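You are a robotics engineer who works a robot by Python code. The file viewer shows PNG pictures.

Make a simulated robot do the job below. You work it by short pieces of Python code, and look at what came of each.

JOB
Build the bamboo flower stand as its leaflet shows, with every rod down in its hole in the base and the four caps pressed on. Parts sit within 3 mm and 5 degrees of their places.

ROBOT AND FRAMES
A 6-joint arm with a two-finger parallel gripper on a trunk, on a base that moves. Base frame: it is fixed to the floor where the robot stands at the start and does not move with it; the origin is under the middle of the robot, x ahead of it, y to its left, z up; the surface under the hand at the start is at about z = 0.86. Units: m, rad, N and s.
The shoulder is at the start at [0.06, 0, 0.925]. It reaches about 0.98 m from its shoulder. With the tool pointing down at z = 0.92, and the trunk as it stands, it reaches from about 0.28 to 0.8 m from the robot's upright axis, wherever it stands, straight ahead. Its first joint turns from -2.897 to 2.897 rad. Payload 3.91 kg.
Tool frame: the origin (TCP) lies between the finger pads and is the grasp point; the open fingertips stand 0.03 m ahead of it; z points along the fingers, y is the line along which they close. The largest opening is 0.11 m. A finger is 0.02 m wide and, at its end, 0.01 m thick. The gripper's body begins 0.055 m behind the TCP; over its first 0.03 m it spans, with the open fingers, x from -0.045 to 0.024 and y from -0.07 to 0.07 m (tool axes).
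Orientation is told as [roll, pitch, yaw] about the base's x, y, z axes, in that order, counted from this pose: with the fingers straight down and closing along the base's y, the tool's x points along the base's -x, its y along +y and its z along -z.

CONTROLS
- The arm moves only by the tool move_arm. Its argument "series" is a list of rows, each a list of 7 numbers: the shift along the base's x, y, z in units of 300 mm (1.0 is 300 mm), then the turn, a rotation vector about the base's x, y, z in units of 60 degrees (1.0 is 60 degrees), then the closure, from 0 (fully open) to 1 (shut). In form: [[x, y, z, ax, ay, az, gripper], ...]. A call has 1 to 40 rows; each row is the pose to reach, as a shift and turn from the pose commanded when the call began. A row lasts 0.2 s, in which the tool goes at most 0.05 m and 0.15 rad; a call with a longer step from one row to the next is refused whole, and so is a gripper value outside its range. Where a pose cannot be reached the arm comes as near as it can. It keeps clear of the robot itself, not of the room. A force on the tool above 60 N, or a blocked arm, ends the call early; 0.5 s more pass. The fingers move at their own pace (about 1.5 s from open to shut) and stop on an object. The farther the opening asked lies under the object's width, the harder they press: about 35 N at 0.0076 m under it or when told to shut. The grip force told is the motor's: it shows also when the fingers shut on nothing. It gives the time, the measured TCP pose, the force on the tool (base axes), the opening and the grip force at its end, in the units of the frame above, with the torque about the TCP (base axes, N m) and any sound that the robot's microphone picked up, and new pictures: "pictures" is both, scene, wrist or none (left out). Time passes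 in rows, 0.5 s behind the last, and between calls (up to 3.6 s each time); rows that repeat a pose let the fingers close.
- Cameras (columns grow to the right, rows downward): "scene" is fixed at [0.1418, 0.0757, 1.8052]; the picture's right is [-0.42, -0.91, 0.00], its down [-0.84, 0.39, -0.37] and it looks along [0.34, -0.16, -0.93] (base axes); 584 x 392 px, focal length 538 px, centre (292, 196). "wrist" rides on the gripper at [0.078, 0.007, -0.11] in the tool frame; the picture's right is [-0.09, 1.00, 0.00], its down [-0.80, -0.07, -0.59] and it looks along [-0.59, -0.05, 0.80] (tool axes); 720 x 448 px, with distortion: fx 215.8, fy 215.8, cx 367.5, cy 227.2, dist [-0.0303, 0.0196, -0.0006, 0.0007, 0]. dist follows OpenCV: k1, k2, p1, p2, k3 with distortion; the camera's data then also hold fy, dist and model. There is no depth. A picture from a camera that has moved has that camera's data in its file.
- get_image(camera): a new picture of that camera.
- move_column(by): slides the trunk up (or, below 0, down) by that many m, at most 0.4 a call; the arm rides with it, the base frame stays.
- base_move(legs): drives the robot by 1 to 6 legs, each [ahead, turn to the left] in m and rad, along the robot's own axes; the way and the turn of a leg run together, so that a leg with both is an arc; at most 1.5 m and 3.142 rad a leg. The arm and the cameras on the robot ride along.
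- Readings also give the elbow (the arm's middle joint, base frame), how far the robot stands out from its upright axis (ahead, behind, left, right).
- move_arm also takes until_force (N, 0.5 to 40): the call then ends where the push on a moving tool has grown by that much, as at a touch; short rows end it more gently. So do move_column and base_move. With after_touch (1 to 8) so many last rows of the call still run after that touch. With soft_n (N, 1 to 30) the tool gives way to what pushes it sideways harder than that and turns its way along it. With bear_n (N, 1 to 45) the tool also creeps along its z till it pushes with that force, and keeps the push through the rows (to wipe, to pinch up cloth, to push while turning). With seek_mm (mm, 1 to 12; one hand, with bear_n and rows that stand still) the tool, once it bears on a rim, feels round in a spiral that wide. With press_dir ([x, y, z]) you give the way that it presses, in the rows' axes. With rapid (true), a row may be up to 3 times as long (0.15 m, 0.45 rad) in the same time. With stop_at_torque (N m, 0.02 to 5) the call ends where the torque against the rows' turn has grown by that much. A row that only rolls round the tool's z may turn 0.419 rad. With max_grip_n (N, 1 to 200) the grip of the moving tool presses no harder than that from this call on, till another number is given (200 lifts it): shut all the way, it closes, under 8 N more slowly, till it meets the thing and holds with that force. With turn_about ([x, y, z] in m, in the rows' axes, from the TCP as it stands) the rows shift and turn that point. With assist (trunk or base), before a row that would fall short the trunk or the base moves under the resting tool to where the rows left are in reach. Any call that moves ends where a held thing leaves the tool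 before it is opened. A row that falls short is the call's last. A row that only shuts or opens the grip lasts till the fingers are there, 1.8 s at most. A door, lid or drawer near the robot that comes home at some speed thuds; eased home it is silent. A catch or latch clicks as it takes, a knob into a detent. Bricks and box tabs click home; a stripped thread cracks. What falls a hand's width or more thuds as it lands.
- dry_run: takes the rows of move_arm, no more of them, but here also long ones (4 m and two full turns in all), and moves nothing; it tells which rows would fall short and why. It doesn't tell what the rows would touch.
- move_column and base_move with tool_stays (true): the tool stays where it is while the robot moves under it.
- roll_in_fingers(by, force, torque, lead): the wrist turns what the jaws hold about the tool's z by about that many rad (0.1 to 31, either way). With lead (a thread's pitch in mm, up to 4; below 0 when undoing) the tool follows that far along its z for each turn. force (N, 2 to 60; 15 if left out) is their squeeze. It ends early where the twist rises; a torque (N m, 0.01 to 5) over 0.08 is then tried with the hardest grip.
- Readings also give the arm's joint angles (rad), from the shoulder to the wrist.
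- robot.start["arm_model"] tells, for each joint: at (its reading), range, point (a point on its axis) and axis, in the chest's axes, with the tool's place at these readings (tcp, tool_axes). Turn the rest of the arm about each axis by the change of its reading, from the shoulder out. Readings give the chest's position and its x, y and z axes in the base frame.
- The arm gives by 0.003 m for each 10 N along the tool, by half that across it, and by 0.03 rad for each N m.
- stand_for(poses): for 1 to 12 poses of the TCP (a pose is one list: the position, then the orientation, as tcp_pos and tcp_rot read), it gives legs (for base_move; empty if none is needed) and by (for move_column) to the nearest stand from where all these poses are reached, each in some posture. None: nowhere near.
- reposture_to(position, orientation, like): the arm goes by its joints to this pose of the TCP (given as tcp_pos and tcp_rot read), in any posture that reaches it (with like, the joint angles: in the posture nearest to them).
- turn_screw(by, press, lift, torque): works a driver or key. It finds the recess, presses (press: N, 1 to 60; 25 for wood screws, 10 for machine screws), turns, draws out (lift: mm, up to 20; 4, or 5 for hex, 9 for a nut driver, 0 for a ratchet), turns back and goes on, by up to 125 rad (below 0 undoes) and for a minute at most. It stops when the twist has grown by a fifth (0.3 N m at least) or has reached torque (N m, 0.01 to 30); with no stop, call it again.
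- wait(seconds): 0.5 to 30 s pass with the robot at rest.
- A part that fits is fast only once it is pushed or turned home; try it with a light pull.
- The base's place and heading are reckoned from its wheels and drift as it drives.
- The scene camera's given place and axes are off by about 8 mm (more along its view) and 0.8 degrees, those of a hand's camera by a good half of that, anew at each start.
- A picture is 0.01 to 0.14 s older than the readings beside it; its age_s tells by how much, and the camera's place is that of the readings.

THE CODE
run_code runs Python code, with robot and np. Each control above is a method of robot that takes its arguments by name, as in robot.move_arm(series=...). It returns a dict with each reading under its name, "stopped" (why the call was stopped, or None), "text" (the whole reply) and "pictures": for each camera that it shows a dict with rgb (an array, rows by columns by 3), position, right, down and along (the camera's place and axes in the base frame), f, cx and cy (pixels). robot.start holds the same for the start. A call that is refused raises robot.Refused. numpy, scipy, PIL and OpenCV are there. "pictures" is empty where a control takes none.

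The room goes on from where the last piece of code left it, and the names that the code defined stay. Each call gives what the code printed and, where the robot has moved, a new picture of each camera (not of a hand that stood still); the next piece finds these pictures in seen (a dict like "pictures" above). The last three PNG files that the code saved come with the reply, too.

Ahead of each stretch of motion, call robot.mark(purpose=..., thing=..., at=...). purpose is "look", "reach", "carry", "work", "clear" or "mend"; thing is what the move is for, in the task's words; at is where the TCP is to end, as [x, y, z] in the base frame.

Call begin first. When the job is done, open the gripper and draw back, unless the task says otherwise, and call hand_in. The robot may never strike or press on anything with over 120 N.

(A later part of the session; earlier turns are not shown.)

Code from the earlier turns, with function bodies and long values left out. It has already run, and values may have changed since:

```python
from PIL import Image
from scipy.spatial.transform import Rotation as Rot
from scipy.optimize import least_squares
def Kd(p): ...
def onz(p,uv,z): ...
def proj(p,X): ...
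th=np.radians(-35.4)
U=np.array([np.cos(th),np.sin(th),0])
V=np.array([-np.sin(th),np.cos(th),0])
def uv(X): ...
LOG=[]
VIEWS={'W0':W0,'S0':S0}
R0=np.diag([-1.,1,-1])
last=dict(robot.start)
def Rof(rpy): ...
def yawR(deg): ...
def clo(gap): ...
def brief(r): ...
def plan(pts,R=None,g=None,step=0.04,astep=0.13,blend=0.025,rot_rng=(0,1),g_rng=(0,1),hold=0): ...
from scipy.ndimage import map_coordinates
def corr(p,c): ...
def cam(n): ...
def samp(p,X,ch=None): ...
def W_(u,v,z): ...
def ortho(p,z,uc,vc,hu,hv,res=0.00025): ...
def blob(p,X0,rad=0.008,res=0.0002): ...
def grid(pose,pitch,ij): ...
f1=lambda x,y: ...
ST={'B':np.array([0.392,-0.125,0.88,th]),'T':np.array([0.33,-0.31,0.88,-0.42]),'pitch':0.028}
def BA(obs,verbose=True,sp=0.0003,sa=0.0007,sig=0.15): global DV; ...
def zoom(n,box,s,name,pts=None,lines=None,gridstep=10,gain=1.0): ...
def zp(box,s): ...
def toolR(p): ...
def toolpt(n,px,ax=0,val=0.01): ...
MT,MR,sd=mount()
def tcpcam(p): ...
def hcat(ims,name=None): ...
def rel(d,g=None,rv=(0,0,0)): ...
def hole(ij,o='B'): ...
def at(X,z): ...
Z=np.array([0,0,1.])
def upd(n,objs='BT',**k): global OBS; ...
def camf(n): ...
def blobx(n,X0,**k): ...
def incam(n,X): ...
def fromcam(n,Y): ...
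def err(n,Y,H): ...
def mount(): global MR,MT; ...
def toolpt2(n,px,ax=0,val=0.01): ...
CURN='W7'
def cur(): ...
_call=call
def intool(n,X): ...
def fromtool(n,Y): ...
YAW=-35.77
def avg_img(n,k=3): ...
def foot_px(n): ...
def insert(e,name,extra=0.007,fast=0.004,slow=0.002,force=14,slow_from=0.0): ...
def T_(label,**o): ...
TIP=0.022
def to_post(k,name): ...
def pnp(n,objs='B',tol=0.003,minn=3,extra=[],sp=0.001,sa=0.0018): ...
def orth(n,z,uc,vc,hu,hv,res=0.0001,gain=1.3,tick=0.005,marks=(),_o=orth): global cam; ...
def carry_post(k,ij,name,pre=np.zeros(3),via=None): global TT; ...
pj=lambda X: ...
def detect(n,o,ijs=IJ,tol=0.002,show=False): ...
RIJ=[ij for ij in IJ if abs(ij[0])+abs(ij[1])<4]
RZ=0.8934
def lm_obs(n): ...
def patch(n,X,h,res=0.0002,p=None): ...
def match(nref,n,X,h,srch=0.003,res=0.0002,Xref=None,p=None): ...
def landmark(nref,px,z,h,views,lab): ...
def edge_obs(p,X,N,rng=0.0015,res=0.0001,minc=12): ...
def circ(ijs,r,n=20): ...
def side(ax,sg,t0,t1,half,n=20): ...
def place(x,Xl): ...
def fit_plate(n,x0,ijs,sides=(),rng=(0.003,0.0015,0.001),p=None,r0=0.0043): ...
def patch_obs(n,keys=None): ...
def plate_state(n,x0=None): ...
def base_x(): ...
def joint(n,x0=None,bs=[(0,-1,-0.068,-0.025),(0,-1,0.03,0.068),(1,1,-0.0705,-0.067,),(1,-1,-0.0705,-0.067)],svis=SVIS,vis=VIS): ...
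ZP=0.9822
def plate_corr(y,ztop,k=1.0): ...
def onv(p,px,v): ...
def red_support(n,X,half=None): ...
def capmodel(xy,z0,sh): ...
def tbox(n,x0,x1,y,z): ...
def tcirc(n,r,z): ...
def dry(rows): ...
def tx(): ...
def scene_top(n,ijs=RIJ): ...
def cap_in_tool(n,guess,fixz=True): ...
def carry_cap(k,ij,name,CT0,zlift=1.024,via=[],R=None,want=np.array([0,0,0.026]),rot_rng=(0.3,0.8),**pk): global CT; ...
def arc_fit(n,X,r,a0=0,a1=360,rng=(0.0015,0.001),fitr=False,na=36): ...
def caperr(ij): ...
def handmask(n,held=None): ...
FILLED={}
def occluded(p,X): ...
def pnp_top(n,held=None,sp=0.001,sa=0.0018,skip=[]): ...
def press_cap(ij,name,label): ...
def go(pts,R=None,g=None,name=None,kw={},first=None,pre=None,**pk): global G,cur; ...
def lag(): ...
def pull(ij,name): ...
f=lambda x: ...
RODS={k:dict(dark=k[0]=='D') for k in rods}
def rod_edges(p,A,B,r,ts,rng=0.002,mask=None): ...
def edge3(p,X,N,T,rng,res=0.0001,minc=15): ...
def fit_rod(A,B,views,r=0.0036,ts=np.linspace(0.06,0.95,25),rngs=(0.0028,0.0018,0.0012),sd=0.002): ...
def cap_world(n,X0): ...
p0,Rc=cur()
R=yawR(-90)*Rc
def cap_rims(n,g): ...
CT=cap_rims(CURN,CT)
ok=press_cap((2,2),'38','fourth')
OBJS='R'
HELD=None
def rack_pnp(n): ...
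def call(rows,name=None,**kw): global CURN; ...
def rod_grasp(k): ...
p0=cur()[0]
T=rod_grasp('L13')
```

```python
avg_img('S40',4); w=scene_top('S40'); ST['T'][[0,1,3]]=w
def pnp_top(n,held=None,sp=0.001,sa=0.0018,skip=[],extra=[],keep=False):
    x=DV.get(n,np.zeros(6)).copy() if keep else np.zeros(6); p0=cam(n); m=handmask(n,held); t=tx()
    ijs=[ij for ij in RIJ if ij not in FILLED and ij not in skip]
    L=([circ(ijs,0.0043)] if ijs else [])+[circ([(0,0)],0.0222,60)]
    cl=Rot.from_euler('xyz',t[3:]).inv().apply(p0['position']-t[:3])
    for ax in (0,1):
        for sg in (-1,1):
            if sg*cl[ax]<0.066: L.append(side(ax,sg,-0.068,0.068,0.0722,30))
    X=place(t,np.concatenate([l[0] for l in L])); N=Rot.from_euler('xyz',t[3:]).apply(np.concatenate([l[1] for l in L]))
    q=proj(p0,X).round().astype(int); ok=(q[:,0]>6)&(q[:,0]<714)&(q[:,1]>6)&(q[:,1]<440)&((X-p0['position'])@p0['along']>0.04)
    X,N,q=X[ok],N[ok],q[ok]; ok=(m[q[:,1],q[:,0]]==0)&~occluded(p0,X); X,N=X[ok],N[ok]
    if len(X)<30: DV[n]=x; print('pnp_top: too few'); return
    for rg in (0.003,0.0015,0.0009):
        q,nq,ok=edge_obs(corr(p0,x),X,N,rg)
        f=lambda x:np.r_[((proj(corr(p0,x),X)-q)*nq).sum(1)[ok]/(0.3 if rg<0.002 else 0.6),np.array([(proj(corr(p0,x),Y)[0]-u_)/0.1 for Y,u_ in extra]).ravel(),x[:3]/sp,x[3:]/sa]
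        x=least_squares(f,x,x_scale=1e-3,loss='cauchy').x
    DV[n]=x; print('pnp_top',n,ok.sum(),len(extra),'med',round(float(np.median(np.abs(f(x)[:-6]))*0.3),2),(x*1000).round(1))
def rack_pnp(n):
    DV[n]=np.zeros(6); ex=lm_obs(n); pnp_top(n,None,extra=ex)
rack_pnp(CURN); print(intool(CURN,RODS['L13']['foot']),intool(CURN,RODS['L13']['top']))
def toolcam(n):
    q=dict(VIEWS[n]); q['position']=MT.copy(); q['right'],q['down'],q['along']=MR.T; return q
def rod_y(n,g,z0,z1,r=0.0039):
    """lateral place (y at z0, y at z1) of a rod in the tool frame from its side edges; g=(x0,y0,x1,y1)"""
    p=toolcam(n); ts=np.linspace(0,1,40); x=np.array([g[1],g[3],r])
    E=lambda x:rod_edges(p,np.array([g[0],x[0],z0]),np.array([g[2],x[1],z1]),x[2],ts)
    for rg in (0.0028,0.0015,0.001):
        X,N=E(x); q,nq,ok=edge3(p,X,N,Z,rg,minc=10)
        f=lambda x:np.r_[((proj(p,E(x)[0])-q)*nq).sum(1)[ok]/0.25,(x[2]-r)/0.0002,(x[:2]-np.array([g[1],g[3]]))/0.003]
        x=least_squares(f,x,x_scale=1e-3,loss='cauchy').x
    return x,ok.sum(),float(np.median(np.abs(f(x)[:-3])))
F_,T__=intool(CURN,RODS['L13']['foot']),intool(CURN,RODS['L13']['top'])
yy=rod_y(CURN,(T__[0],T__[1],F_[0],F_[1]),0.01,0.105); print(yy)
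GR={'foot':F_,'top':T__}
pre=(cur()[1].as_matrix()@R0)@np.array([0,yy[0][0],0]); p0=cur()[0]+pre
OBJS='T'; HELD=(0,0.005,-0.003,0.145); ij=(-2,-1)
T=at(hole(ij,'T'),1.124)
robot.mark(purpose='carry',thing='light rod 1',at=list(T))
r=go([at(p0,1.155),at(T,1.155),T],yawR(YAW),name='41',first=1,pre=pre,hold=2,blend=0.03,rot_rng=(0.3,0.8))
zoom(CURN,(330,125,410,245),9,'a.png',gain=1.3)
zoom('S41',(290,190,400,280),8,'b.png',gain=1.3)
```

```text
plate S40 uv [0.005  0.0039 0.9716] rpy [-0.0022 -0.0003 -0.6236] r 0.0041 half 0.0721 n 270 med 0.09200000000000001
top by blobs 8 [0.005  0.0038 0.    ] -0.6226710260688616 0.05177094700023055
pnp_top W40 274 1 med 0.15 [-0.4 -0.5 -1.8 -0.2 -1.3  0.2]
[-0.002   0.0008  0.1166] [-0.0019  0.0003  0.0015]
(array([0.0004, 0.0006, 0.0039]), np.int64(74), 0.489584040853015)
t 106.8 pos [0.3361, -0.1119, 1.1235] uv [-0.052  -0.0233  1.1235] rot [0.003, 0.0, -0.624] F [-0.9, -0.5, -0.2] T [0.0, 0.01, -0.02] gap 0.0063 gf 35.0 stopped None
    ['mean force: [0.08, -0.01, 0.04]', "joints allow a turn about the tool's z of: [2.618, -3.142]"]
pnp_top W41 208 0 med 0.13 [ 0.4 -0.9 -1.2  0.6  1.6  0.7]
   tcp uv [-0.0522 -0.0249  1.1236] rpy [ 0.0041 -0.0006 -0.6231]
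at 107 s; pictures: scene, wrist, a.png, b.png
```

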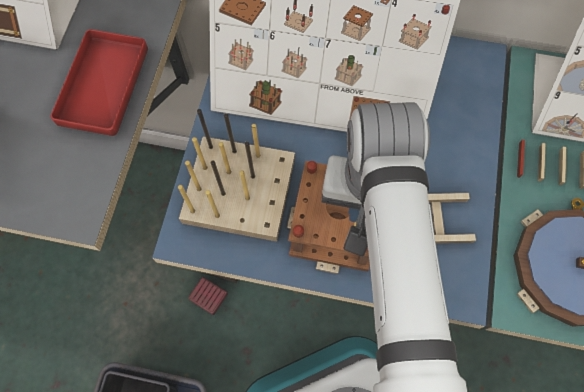

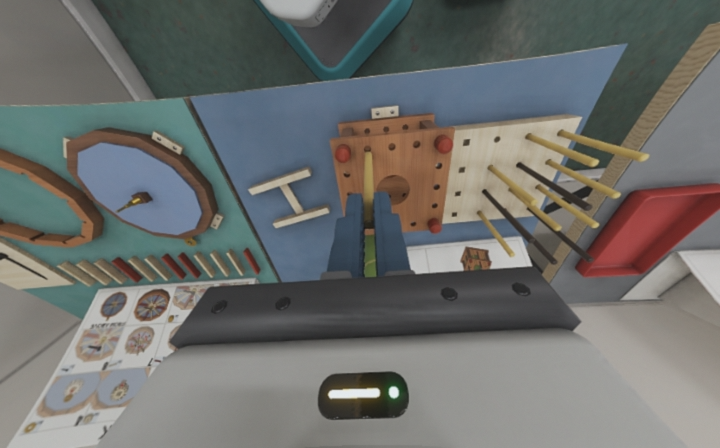

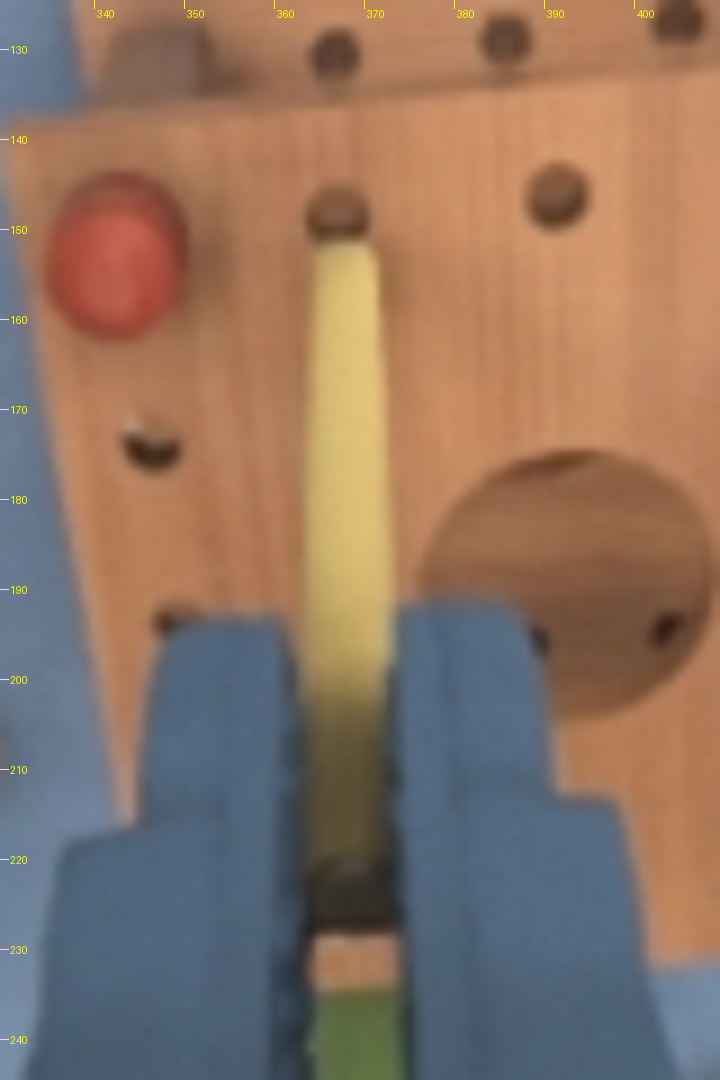

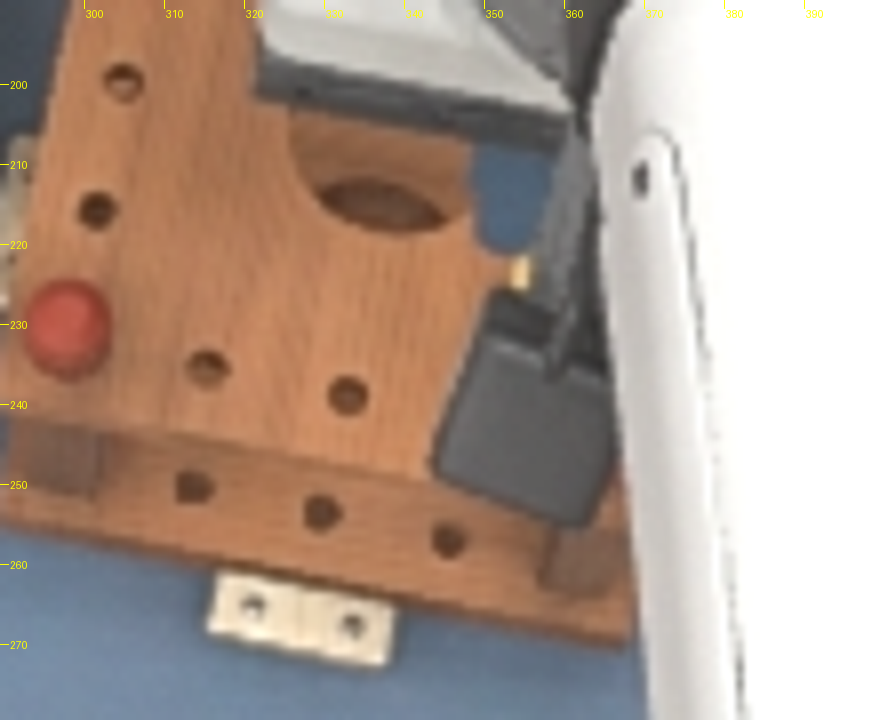

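```python
avg_img('W41',4)
def col_profile(n,x0,y0,y1,w=1.5):
    ys=np.arange(y0,y1,0.1); im=VIEWS[n]['rgb'].astype(float)
    return ys,np.mean([np.stack([map_coordinates(im[...,c],[ys,np.full(len(ys),x0+d)],order=3) for c in range(3)],-1) for d in np.linspace(-w,w,5)],0)
def row_edge(n,x0,y0,y1,w=1.0):
    ys,I=col_profile(n,x0,y0,y1,w); g=np.linalg.norm(I[2:]-I[:-2],axis=1); k=g.argmax(); m=(g>0.6*g[k])&(np.abs(np.arange(len(g))-k)<15)
    return float((ys[1:-1]*g)[m].sum()/g[m].sum())
rt=row_edge('W41',367.7,148,156); r40=row_edge('W40',369,226.5,233); r41=row_edge('W41',368.5,225,232); rf=row_edge('W40',368.6,153,159); print(rt,r40,r41,rf)
print('foot rim x at grasp',toolpt2('W40',(368.6,rf),2,GR['foot'][2]),'top far rim',toolpt2('W40',(369,r40),2,GR['top'][2]),toolpt2('W41',(369,r41),2,GR['top'][2]))
for x in (-0.002,-0.0013,-0.0005): print(x,toolpt2('W41',(367.7,rt),0,x+0.0039))
print(rod_y('W41',(-0.0013,0,-0.0013,0),0.03,0.125))
# the emptied rack hole
X,d_h,c_=blob(camf('W41'),RODS['L13']['foot']); print(uv(X),d_h)
hcat([zoom('W40',(355,150,385,235),10,None,gain=1.3),zoom('W41',(355,140,385,235),10,None,gain=1.3),zoom('W15',(625,125,670,170),14,None,gain=1.2)],'a.png')
```

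```text
151.3473961490753 229.45570856320515 228.44772468979082 156.74491351515474
foot rim x at grasp [0.0028 0.0012 0.1166] top far rim [-0.0057 -0.0002  0.0015] [-0.0049 -0.0001  0.0015]
-0.002 [0.0019 0.0002 0.1381]
-0.0013 [0.0026 0.0003 0.1358]
-0.0005 [0.0034 0.0003 0.1332]
(array([-0.0001,  0.0003,  0.004 ]), np.int64(76), 0.5205686570093855)
[[-0.0255  0.1711  0.8934]] 0.009171717503704862
at 107 s; pictures: a.png
```

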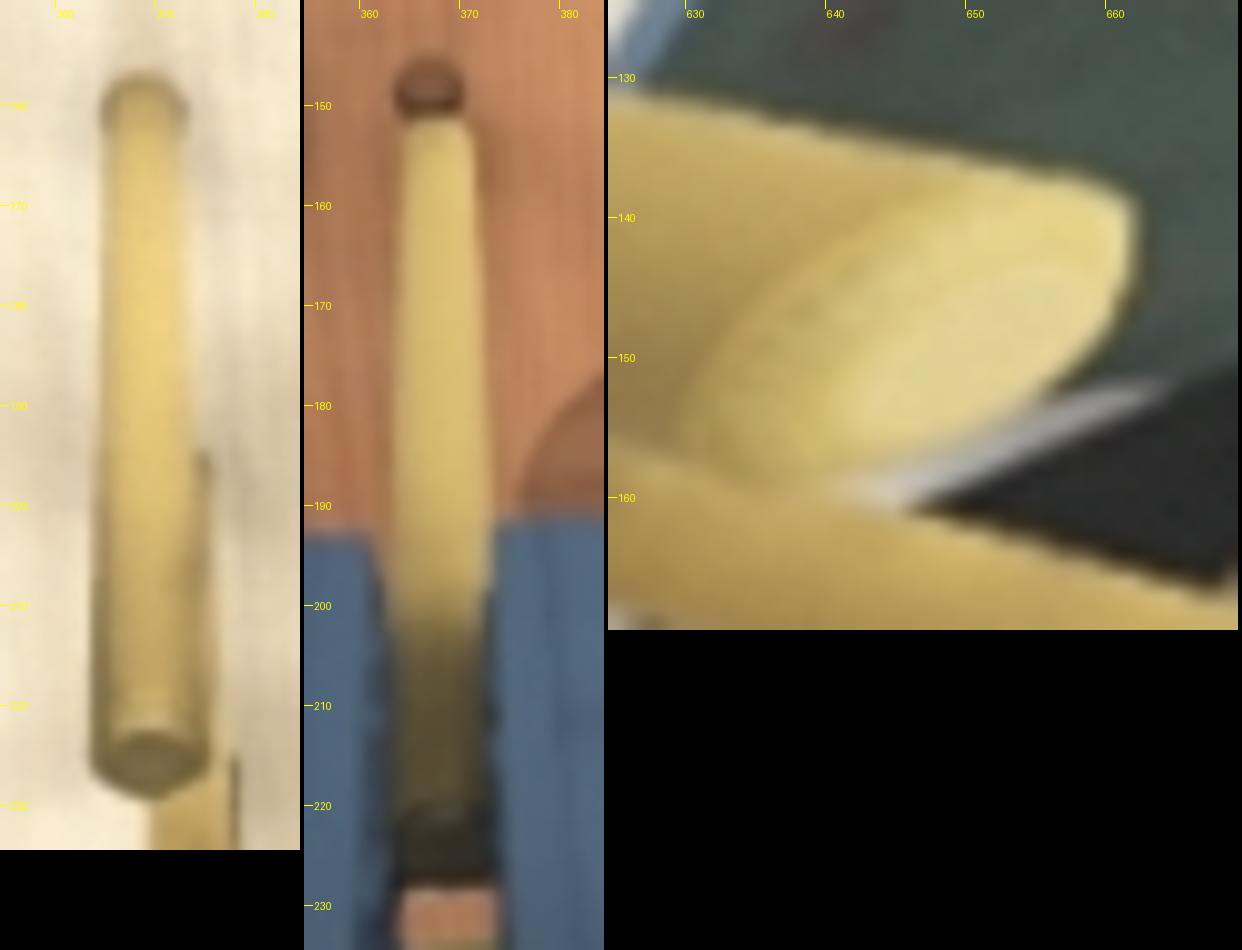

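```python
RT={'tip':np.array([-0.0012,0.0003,0.136]),'top':np.array([-0.001,-0.0001,0.0015])}
def rod_state(ij,n=None):
    n=n or CURN; A,B=fromtool(n,RT['tip']),fromtool(n,RT['top']); ax=(B-A)/(B-A)[2]
    on=lambda z:A+ax*(z-A[2]); et=at(hole(ij,'T'),0.967)-on(0.967); eb=hole(ij,'B')-on(ST['B'][2]); e0=at(hole(ij,'T'),A[2])-A; e1=at(hole(ij,'B'),A[2])-A
    m=lambda e:(np.array([e@U,e@V])*1000).round(2)
    print('tip z',A[2].round(4),'lean mrad',m(ax),'tip->top hole',m(e0),'tip->base hole',m(e1),'axis->top',m(et)); return A,ax,e0,e1
L=detect(CURN,'B',[(-2,-1),(-2,0),(-2,1)],tol=0.003); print([(l[2],((uv(onz(camf(CURN),l[3],ST['B'][2]))-uv(hole(l[2])))[0,:2]*1000).round(2)) for l in L])
L=detect('S41','B',[(-2,-1),(-2,0),(-2,1)],tol=0.003); print([(l[2],((uv(onz(cam('S41'),l[3],ST['B'][2]))-uv(hole(l[2])))[0,:2]*1000).round(2)) for l in L])
A,ax,e0,e1=rod_state(ij)
robot.mark(purpose='work',thing='light rod 1 down through the top plate into the base',at=list(cur()[0]+e0+(0.872-A[2])*Z))
d=A[2]-0.887; zs=[0.002,0.006,0.010,0.014,0.017,0.020]+list(np.linspace(0.025,d,int((d-0.02)/0.005)+1))
r=call([rel(e0*min(1,0.7+0.3*i)-z*Z) for i,z in enumerate(zs)],'42',until_force=5)
A,ax,e0,e1=rod_state(ij)
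zoom(CURN,(330,125,410,245),9,'a.png',gain=1.3)
```

```text
[((-2, -1), array([ 0.85, -0.26])), ((-2, 0), array([1.2 , 0.06])), ((-2, 1), array([-0.13,  0.44]))]
[((-2, -1), array([-0.02, -0.23])), ((-2, 0), array([ 0.12, -0.14])), ((-2, 1), array([0.42, 0.08]))]
tip z 0.9876 lean mrad [-2.17 -7.06] tip->top hole [-2.22 -0.77] tip->base hole [-2.24 -0.87] axis->top [-2.27 -0.91]
t 111.8 pos [0.334, -0.1118, 1.0234] uv [-0.0538 -0.0245  1.0234] rot [0.003, 0.0, -0.624] F [0.0, -0.8, -0.4] T [0.01, 0.01, 0.02] gap 0.0063 gf 35.0 stopped None
    ["joints allow a turn about the tool's z of: [2.618, -3.142]"]
pnp_top W42 142 0 med 0.16 [0.8 0.8 0.5 0.3 0.4 1.3]
   tcp uv [-0.0542 -0.0256  1.0239] rpy [ 0.0053  0.0001 -0.6247]
tip z 0.8879 lean mrad [-1.44 -8.22] tip->top hole [-0.11 -0.24] tip->base hole [-0.13 -0.34] axis->top [0.   0.41]
at 112 s; pictures: scene, wrist, a.png
```

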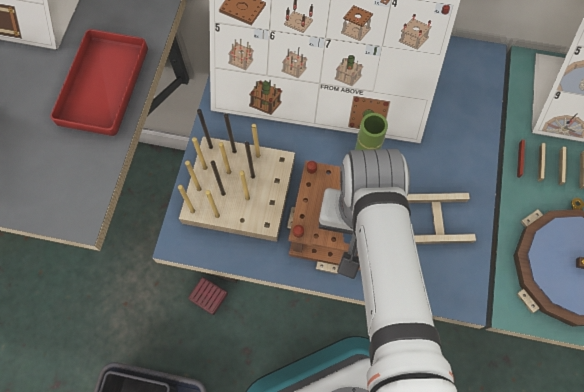

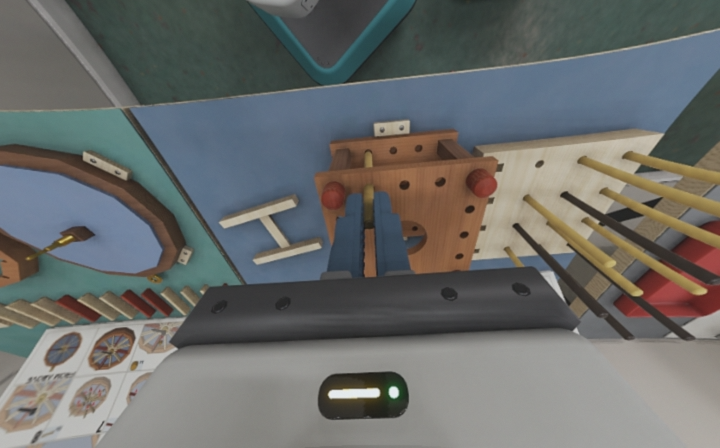

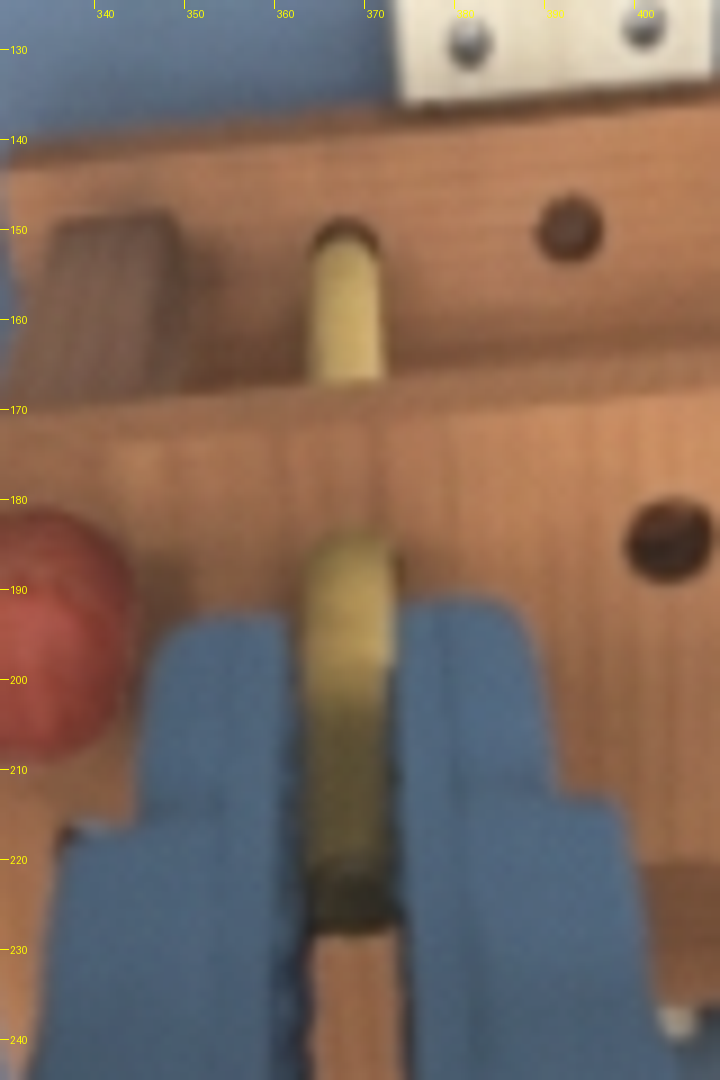

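```python
r=call([rel(-z*Z) for z in np.arange(0.003,0.0245,0.002)],'43',until_force=6)
A,ax,e0,e1=rod_state(ij); print('depth in base',ST['B'][2]-A[2],'top z',fromtool(CURN,RT['top'])[2])
zoom(CURN,(330,125,410,245),7,'a.png',gain=1.3)
```

```text
t 113.8 pos [0.3335, -0.1106, 1.012] uv [-0.0549 -0.0238  1.012 ] rot [0.003, 0.0, -0.624] F [0.5, -0.1, 0.7] T [-0.02, -0.02, 0.0] gap 0.0063 gf 34.9 stopped stopped in row 7: the force on the tool changed by as much as was asked; the commanded pose now lies on the row's line, as far along as the tool got
    ["joints allow a turn about the tool's z of: [2.618, -3.142]", "stopped in row 7: the force on the tool changed by as much as was asked; the commanded pose now lies on the row's line, as far along as the tool got"]
pnp_top W43 129 0 med 0.15 [ 1.2  1.  -0.1  0.9  0.4  0.1]
   tcp uv [-0.0547 -0.0255  1.0126] rpy [ 0.005   0.0019 -0.6265]
tip z 0.8766 lean mrad [ 0.3  -8.01] tip->top hole [ 0.67 -0.32] tip->base hole [ 0.65 -0.43] axis->top [0.64 0.4 ]
depth in base 0.005120729568613314 top z 1.0110778159725227
at 114 s; pictures: scene, wrist, a.png
```

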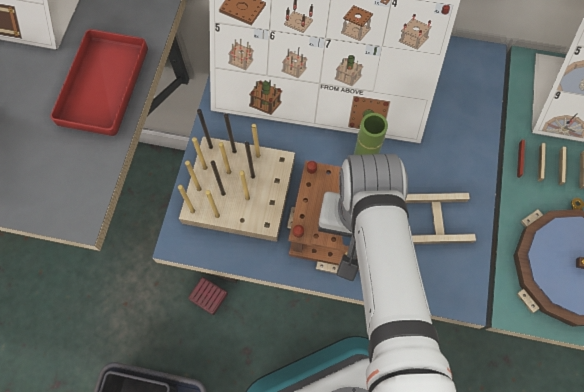

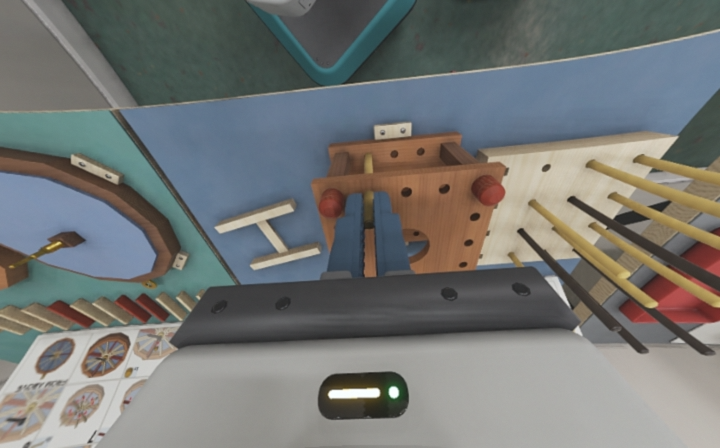

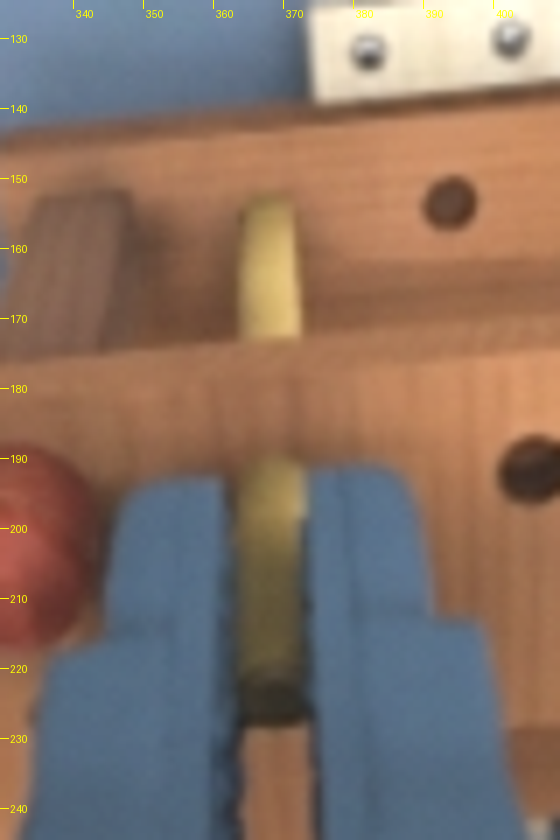

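```python
ims=[]
for n,ij_ in [('W13',(0,-2)),('W13',(1,-2)),('W13',(2,-1)),('W16',(0,2)),('W16',(1,2)),('W6',(-2,-1))]:
    X=hole(ij_); p=camf(n); X,_,_=blob(p,X); v_=X-p['position']; sl=np.array([v_@U,v_@V])/-v_[2]; print(n,ij_,sl)
    o=ortho(p,X[2],*uv(X)[0,:2],0.007,0.007,0.00005).astype(float); o=np.clip((o-30)*3.2,0,255).astype(np.uint8)
    from PIL import ImageDraw
    im=Image.fromarray(o); d=ImageDraw.Draw(im)
    for dep,col in [(0.005,(0,255,255)),(0.010,(255,255,0))]:
        c=-sl*dep; cx,cy=140-c[1]/0.00005,140-c[0]/0.00005; rr=0.0044/0.00005; d.ellipse([cx-rr,cy-rr,cx+rr,cy+rr],outline=col)
    ims.append(np.r_[o,np.array(im)])
hcat(ims,'a.png')
ims=[]
for n in ['W13','W16']:
    X=ST['B'][:3]; p=camf(n); v_=X-p['position']; sl=np.array([v_@U,v_@V])/-v_[2]; print(sl)
    ims.append(orth(n,X[2],*uv(X)[0,:2],0.028,0.028,res=0.0001,gain=1.6))
hcat(ims,'b.png')
```

```text
W13 (0, -2) [ 0.1268 -0.0328]
W13 (1, -2) [ 0.2762 -0.0344]
W13 (2, -1) [0.427 0.114]
W16 (0, 2) [ 0.1166 -0.0338]
W16 (1, 2) [ 0.2679 -0.0351]
W6 (-2, -1) [0.429  0.1167]
[0.1291 0.2668]
[ 0.1153 -0.3352]
at 114 s; pictures: a.png, b.png
```

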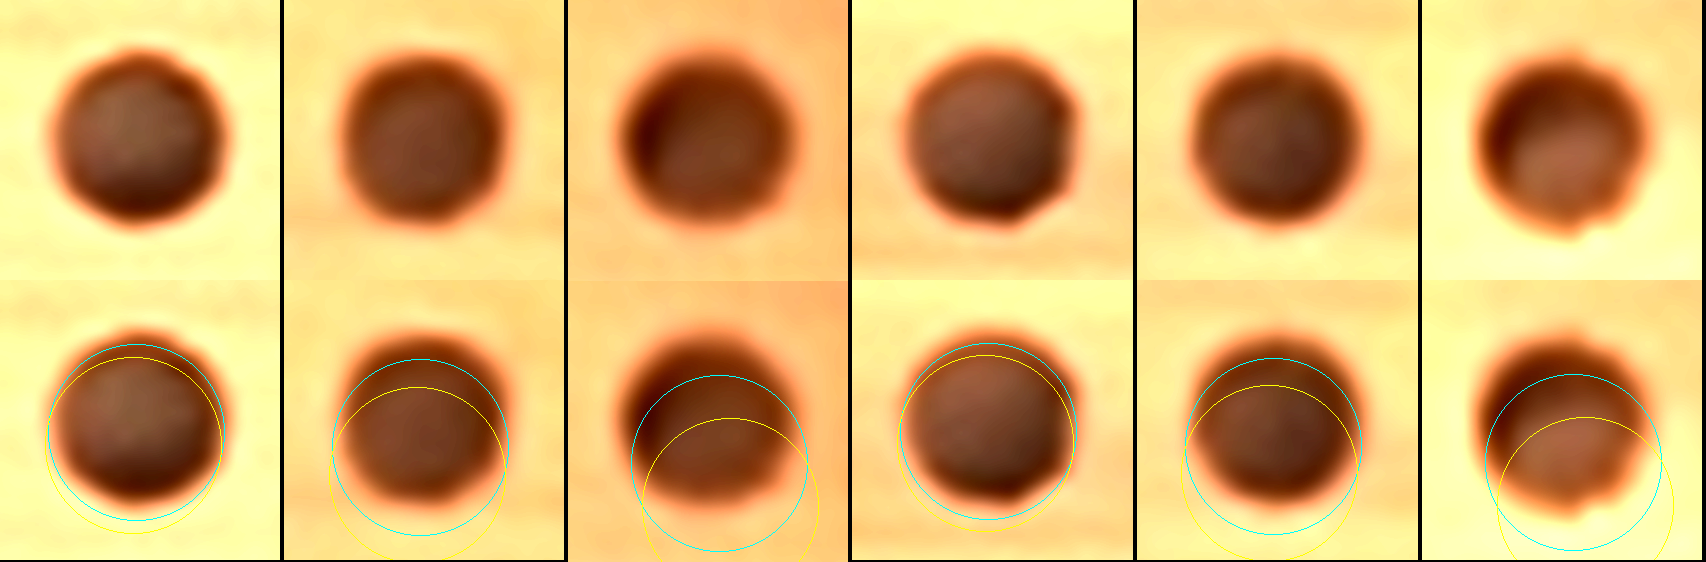

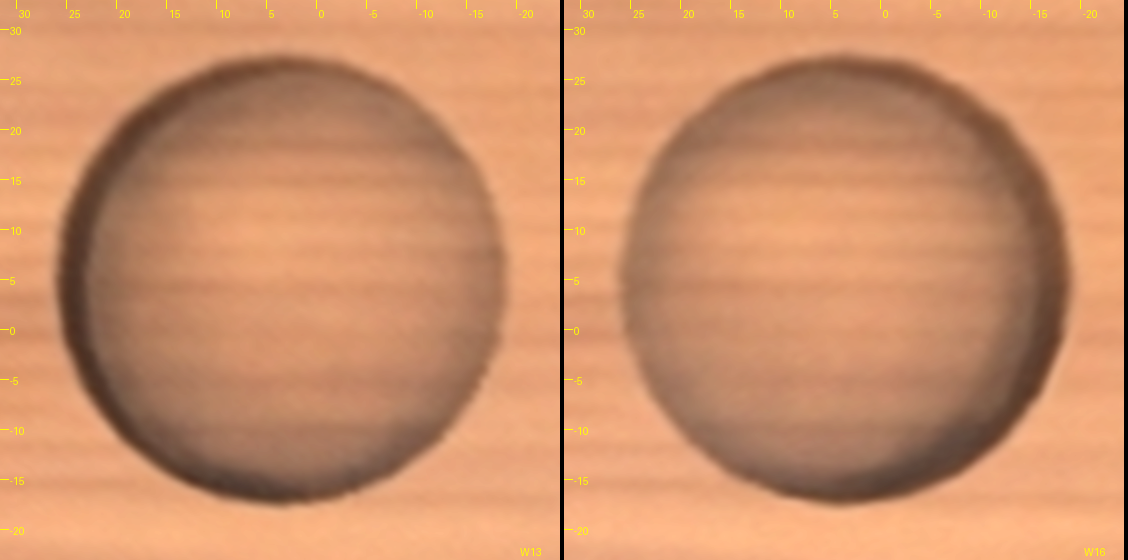

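```python
DR=0.0214
def reach_rod(k,name,label,R=None,zt=1.064):
    global OBJS,HELD
    OBJS='R'; HELD=None; p0=cur()[0]; T=rod_grasp(k)-0.0003*U; zt=max(zt,p0[2]+0.032)
    robot.mark(purpose='reach',thing=label,at=list(T))
    r=go([at(p0,zt),at(T,max(zt,T[2]+0.035)),T],R,clo(0.024),name=name,first=clo(0.017),hold=1,blend=0.022,rot_rng=(0.2,0.8),g_rng=(0.2,0.5))
    global GR
    F_,T_t=intool(CURN,RODS[k]['foot']),intool(CURN,RODS[k]['top'])
    yy=rod_y(CURN,(T_t[0],T_t[1],F_[0],F_[1]),T_t[2]+0.008,F_[2]-0.01); GR=dict(foot=F_,top=T_t,y=yy[0],k=k); print('foot',F_,'top',T_t,'y',yy)
    return r
FILLED[(-2,-1)]=(0.004,1.012)
r=reach_rod('L23','44','light rod 2',R=Rot.from_rotvec([-0.004,-0.001,0.001])*cur()[1])
hcat([orth(n,1.011,*uv(hole((-2,-1),'T'))[0,:2],0.014,0.014,marks=[(*uv(hole((-2,-1),'T'))[0,:2],0.0039)],gain=1.2) for n in ['W44','S44']]+[zoom(CURN,(340,140,400,245),4,None,gain=1.2)],'a.png')
```

```text
t 116.6 pos [0.5071, 0.0059, 1.0086] uv [0.0192 0.1717 1.0086] rot [0.003, -0.003, -0.627] F [-0.2, 0.0, 1.1] T [-0.01, -0.01, -0.01] gap 0.0245 gf 0.1 stopped None
    ["joints allow a turn about the tool's z of: [2.269, -3.491]"]
pnp_top W44 323 2 med 0.18 [-0.1 -0.7 -0.1  0.5  0.5  1.2]
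   tcp uv [0.0185 0.171  1.0097] rpy [ 0.0025 -0.003  -0.6266]
foot [ 0.0002 -0.0008  0.1163] top [-0.0002 -0.0006  0.0012] y (array([-0.0004, -0.0006,  0.0039]), np.int64(71), 0.35648739936687285)
at 117 s; pictures: scene, wrist, a.png
```

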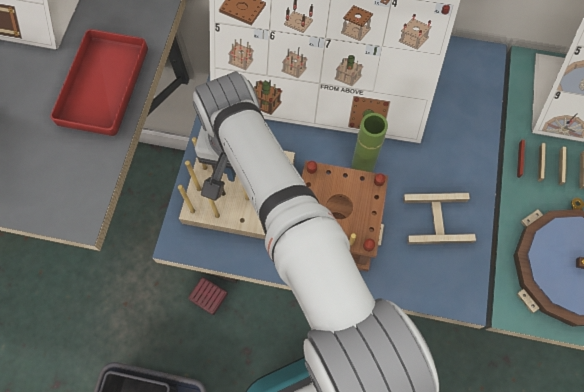

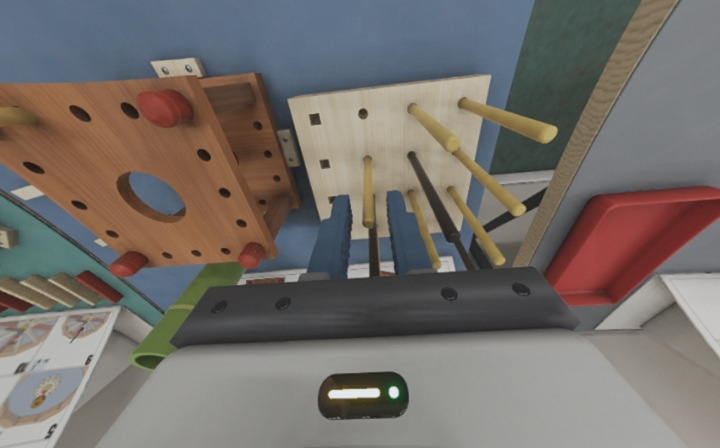

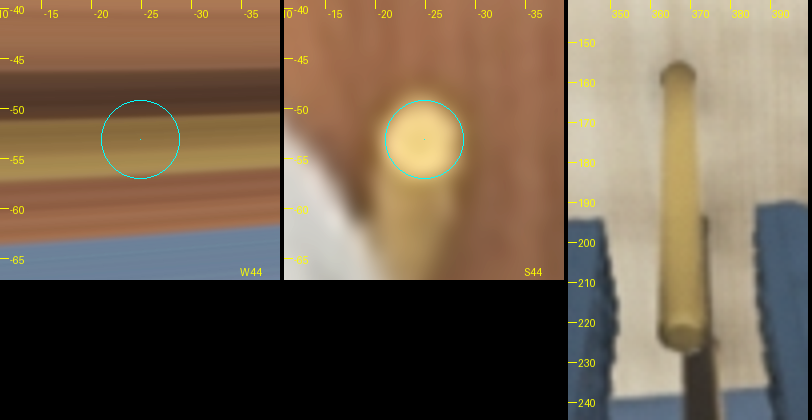

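```python
TAKEN={'L13'}
TUBE=W_(0.1315,-0.0273,1.038)
def obstacles(skip=None):
    O=[(R_['foot'][:2],0.004,R_['top'][2]+0.002,k) for k,R_ in RODS.items() if k not in TAKEN and k!=skip]
    O+=[(hole(ij,'T')[:2],r_,zt,ij) for ij,(r_,zt) in FILLED.items()]+[(TUBE[:2],0.0215,1.04,'tube')]
    return O
def tip_clear(rows,p0,drop,skip):
    P=np.array([p0]+[p0+np.array(w[:3])*0.3 for w in rows]); P=np.concatenate([np.linspace(a_,b_,10) for a_,b_ in zip(P[:-1],P[1:])])-drop*Z; best=(9,None)
    for c,r_,zt,lab in obstacles(skip):
        d=np.hypot(np.maximum(np.linalg.norm(P[:,:2]-c,axis=1)-r_-0.004,0),np.maximum(P[:,2]-zt,0)).min()
        if d<best[0]: best=(round(float(d),4),lab)
    q=uv(P); dp=np.hypot(np.maximum(np.maximum(np.abs(q[:,0]-0.005),np.abs(q[:,1]-0.004))-0.077,0),np.maximum(P[:,2]-0.972,0)).min()
    moved=np.linalg.norm(P[:,:2]-P[0,:2],axis=1)>0.0015
    return best,round(float(dp),4),round(float(P[moved,2].min()),4)
def measure_rod(zt,ztop,n=None):
    global RT
    n=n or CURN; x0=GR['foot'][0]
    y,cnt,med=rod_y(n,(x0,0,x0,0),0.03,zt-0.012)
    ax=(y[1]-y[0])/(zt-0.042); yt=y[1]+ax*0.012; q=proj(toolcam(n),np.array([x0+0.0039,yt,zt-0.001]))[0]
    row=row_edge(n,q[0],q[1]-2.2,q[1]+2.2); xt=toolpt2(n,(q[0],row),2,zt-0.001)[0]-0.0039
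    print('rod y',y,cnt,round(med,2),'x at grasp',round(x0,4),'x by tip',round(xt,4),'row',round(row-q[1],2))
    x=0.35*x0+0.65*xt if abs(xt-x0)<0.0018 else x0
    RT={'tip':np.array([x,yt,zt]),'top':np.array([GR['top'][0]*0.5+x*0.5,y[0]-ax*(0.03-ztop),ztop])}
def carry_rod(ij,name,label,zl=None,blend=0.07,via=[]):
    global OBJS,HELD
    k=GR['k']; zt=GR['foot'][2]+DR; P,Rc=cur(); M=Rc.as_matrix()@R0
    pre=M@np.array([0,GR['y'][0],0]) if abs(GR['y'][0])>0.0006 else None; p0=P+(0 if pre is None else pre)
    T=at(hole(ij,'T'),0.972+0.009)-M@np.array([GR['foot'][0],0,zt])
    for zl in ([zl] if zl else [1.024+zt,1.044+zt]):
        for bl in (blend,0.045,0.025,0.015):
            pts=[at(p0,zl)]+[at(w,zl) for w in via]+[at(T,zl),T]; c=tip_clear(plan(pts,blend=bl),P,zt,k)
            if c[0][0]>=0.009 and c[1]>=0.006 and c[2]>RZ+0.008: break
        else: continue
        break
    else: raise Exception('no clear path %s'%(c,))
    print('path',zl,bl,c)
    OBJS='T'; HELD=(0,0.005,-0.003,zt+0.003)
    robot.mark(purpose='carry',thing=label,at=list(T))
    r=go(pts,None,name=name,first=1,pre=pre,hold=2,blend=bl); TAKEN.add(k)
    assert 0.0045<r['finger_gap']<0.0085 and not r['stopped']
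    measure_rod(zt,GR['top'][2]); return rod_state(ij)
ij=(-1,-2)
A,ax,e0,e1=carry_rod(ij,'45','light rod 2')
zoom(CURN,(335,125,405,245),7,'a.png',gain=1.3,pts=[fromtool(CURN,RT['tip']),hole(ij,'T')])
```

```text
path 1.1616534048672404 0.07 ((0.0157, (-2, -2)), 0.009, 0.9706)
t 120.4 pos [0.3408, -0.1534, 1.1187] uv [-0.0241 -0.0544  1.1187] rot [0.003, -0.003, -0.627] F [0.4, 0.1, 0.4] T [0.01, 0.01, -0.01] gap 0.0066 gf 34.9 stopped None
    ['mean force: [0.45, -0.47, -0.3]', "joints allow a turn about the tool's z of: [2.793, -3.142]"]
pnp_top W45 238 0 med 0.13 [ 0.1 -0.1 -0.7  0.3  2.   2.4]
   tcp uv [-0.0247 -0.0548  1.119 ] rpy [ 0.0042 -0.0031 -0.627 ]
rod y [ 0.0001 -0.0001  0.004 ] 74 0.45 x at grasp 0.0002 x by tip 0.0004 row -0.2
tip z 0.9813 lean mrad [-1.28 -1.48] tip->top hole [0.27 0.43] tip->base hole [0.22 0.3 ] axis->top [0.25 0.41]
at 120 s; pictures: scene, wrist, a.png
```

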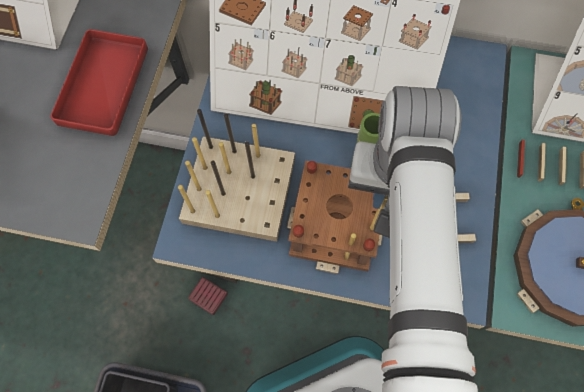

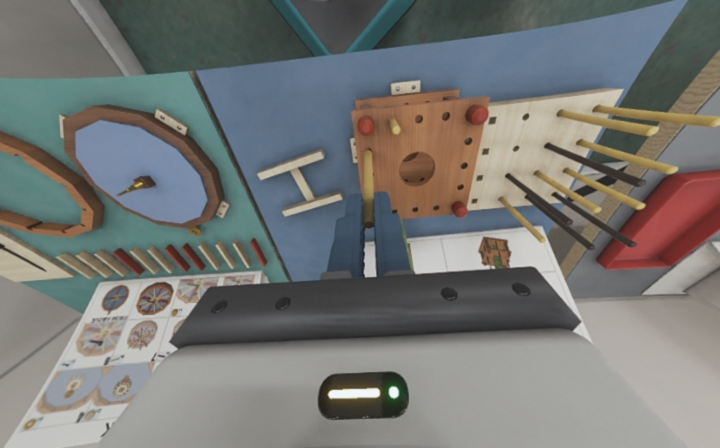

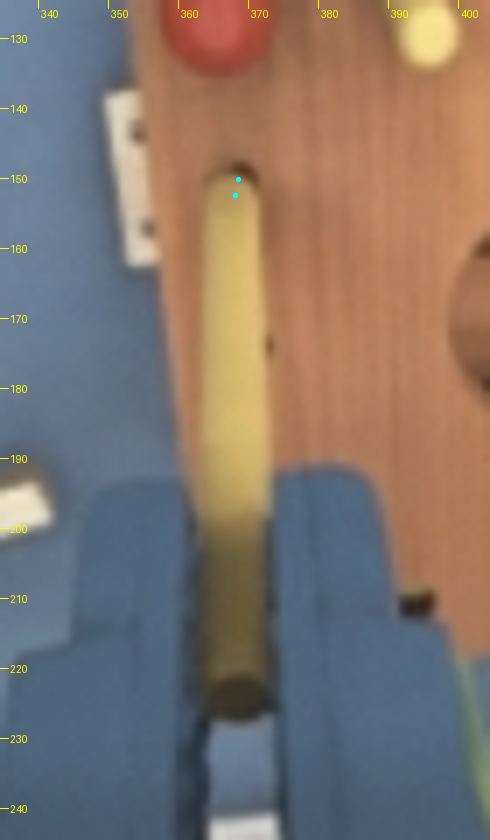

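```python
ZB=0.8743
def insert_rod(ij,name,label):
    A,ax,e0,e1=rod_state(ij); d=A[2]-ZB; h=A[2]-0.972
    robot.mark(purpose='work',thing=label+' down through the top plate into the base',at=list(cur()[0]+e0-d*Z))
    zs=[];z=0
    while z<d+0.0055:
        z+= 0.002 if z==0 else 0.003 if z<h+0.002 else 0.005 if z<d-0.015 else 0.0025; zs.append(z)
    # lateral: first onto the top hole, then easing toward the line between the two holes
    e2=0.5*e1+0.5*(e0-at(ax,0)*0.085)
    rows=[rel(e0*min(1,0.7+0.3*i)+(e2-e0)*np.clip((z-h-0.01)/0.06,0,1)-z*Z) for i,z in enumerate(zs)]
    r=call(rows,name,until_force=6); A,ax,e0,e1=rod_state(ij); dep=ST['B'][2]-A[2]; print('DEPTH in base',round(dep,4),'top',fromtool(CURN,RT['top'])[2].round(4))
    ok=bool(r['stopped']) and 0.0055<dep<0.0105
    if ok: FILLED[ij]=(0.004,1.032 if RODS[GR['k']]['dark'] else 1.012)
    return ok
ok=insert_rod(ij,'46','light rod 2'); print(ok)
zoom(CURN,(335,125,405,245),6,'a.png',gain=1.3)
```

```text
tip z 0.9813 lean mrad [-1.28 -1.48] tip->top hole [0.27 0.43] tip->base hole [0.22 0.3 ] axis->top [0.25 0.41]
t 126.8 pos [0.3407, -0.1531, 1.0106] uv [-0.0244 -0.0543  1.0106] rot [0.005, -0.003, -0.627] F [0.7, -1.0, 1.1] T [-0.02, -0.01, 0.01] gap 0.0066 gf 35.1 stopped stopped in row 29: the force on the tool changed by as much as was asked; the commanded pose now lies on the row's line, as far along as the tool got
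    ["joints allow a turn about the tool's z of: [2.793, -3.142]", "stopped in row 29: the force on the tool changed by as much as was asked; the commanded pose now lies on the row's line, as far along as the tool got"]
pnp_top W46 213 0 med 0.14 [-0.   0.7  0.5  3.6  2.2 -0.8]
   tcp uv [-0.0238 -0.0546  1.0107] rpy [ 0.0055 -0.0009 -0.6247]
tip z 0.873 lean mrad [ 0.83 -2.76] tip->top hole [-0.25  0.  ] tip->base hole [-0.29 -0.13] axis->top [-0.33  0.26]
DEPTH in base 0.0087 top 1.0095
True
at 127 s; pictures: scene, wrist, a.png
```

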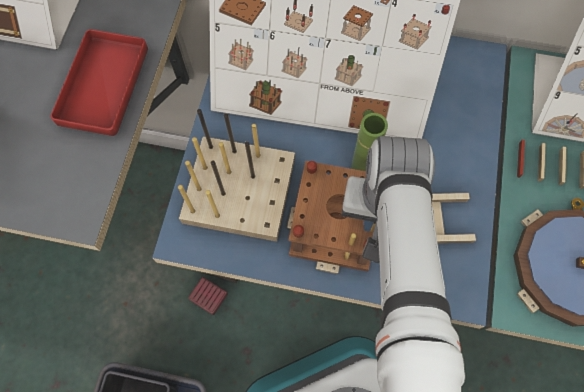

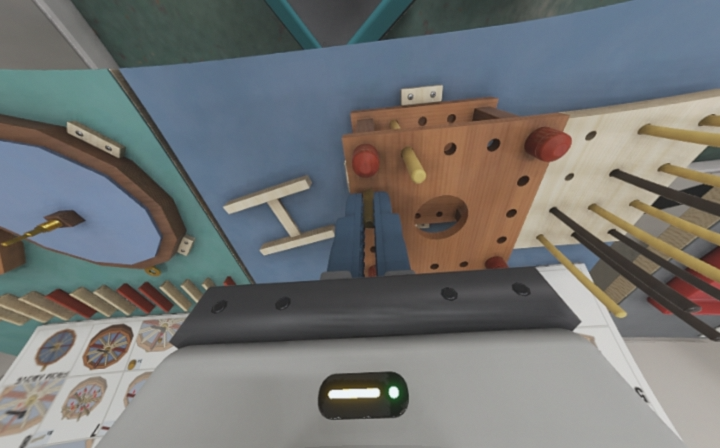

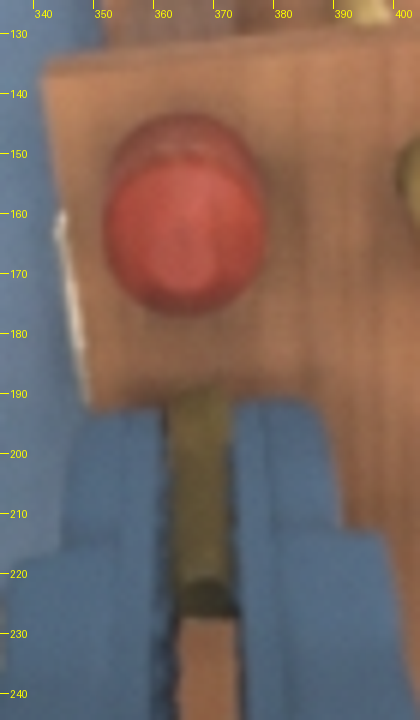

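```python
def grasp_ok():
    F_=GR['foot']; return abs(F_[0])<0.004 and abs(GR['y'][0])<0.003 and abs(GR['top'][2]-0.002)<0.003 and not last['stopped']
def step_view(ij):
    return zoom(CURN,(335,125,405,245),6,None,gain=1.3,pts=[fromtool(CURN,RT['tip']),hole(ij,'T')])
ij=(1,-2)
r=reach_rod('L43','47','light rod 3'); im1=zoom(CURN,(335,125,405,245),6,None,gain=1.2)
assert grasp_ok()
A,ax,e0,e1=carry_rod(ij,'48','light rod 3')
hcat([im1,step_view(ij)],'a.png')
```

```text
t 130.3 pos [0.5777, -0.0453, 1.0105] uv [0.1064 0.1709 1.0105] rot [0.0, 0.0, -0.627] F [-1.1, -0.7, 0.0] T [-0.01, 0.02, -0.02] gap 0.0244 gf 0.1 stopped None
    ["joints allow a turn about the tool's z of: [2.443, -3.491]"]
pnp_top W47 144 3 med 0.2 [ 0.4 -0.8 -0.5 -0.2  0.1  2.3]
   tcp uv [0.1055 0.171  1.0099] rpy [ 0.0007  0.0008 -0.6282]
foot [-0.0008 -0.001   0.1165] top [-0.0012 -0.0004  0.0014] y (array([-0.0003, -0.0007,  0.0041]), np.int64(71), 0.7601297877601145)
path 1.1619285245554387 0.07 ((0.0166, (2, -2)), 0.009, 0.9687)
t 134.2 pos [0.3895, -0.1872, 1.118] uv [ 0.0352 -0.0538  1.118 ] rot [0.0, 0.0, -0.627] F [-0.3, 0.1, -0.2] T [0.03, 0.03, 0.01] gap 0.0064 gf 35.0 stopped None
    ['mean force: [0.44, 0.14, -0.72]', "joints allow a turn about the tool's z of: [2.793, -2.967]"]
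pnp_top W48 339 0 med 0.15 [ 2.  -0.5 -1.3 -0.1  0.4  2.3]
   tcp uv [ 0.0336 -0.0541  1.1196] rpy [ 0.0012  0.0003 -0.627 ]
rod y [0.0001 0.     0.004 ] 78 0.53 x at grasp -0.0008 x by tip -0.0013 row 0.51
tip z 0.9817 lean mrad [ 0.65 -0.2 ] tip->top hole [-0.97 -0.27] tip->base hole [-1.02 -0.45] axis->top [-0.97 -0.27]
at 134 s; pictures: scene, wrist, a.png
```

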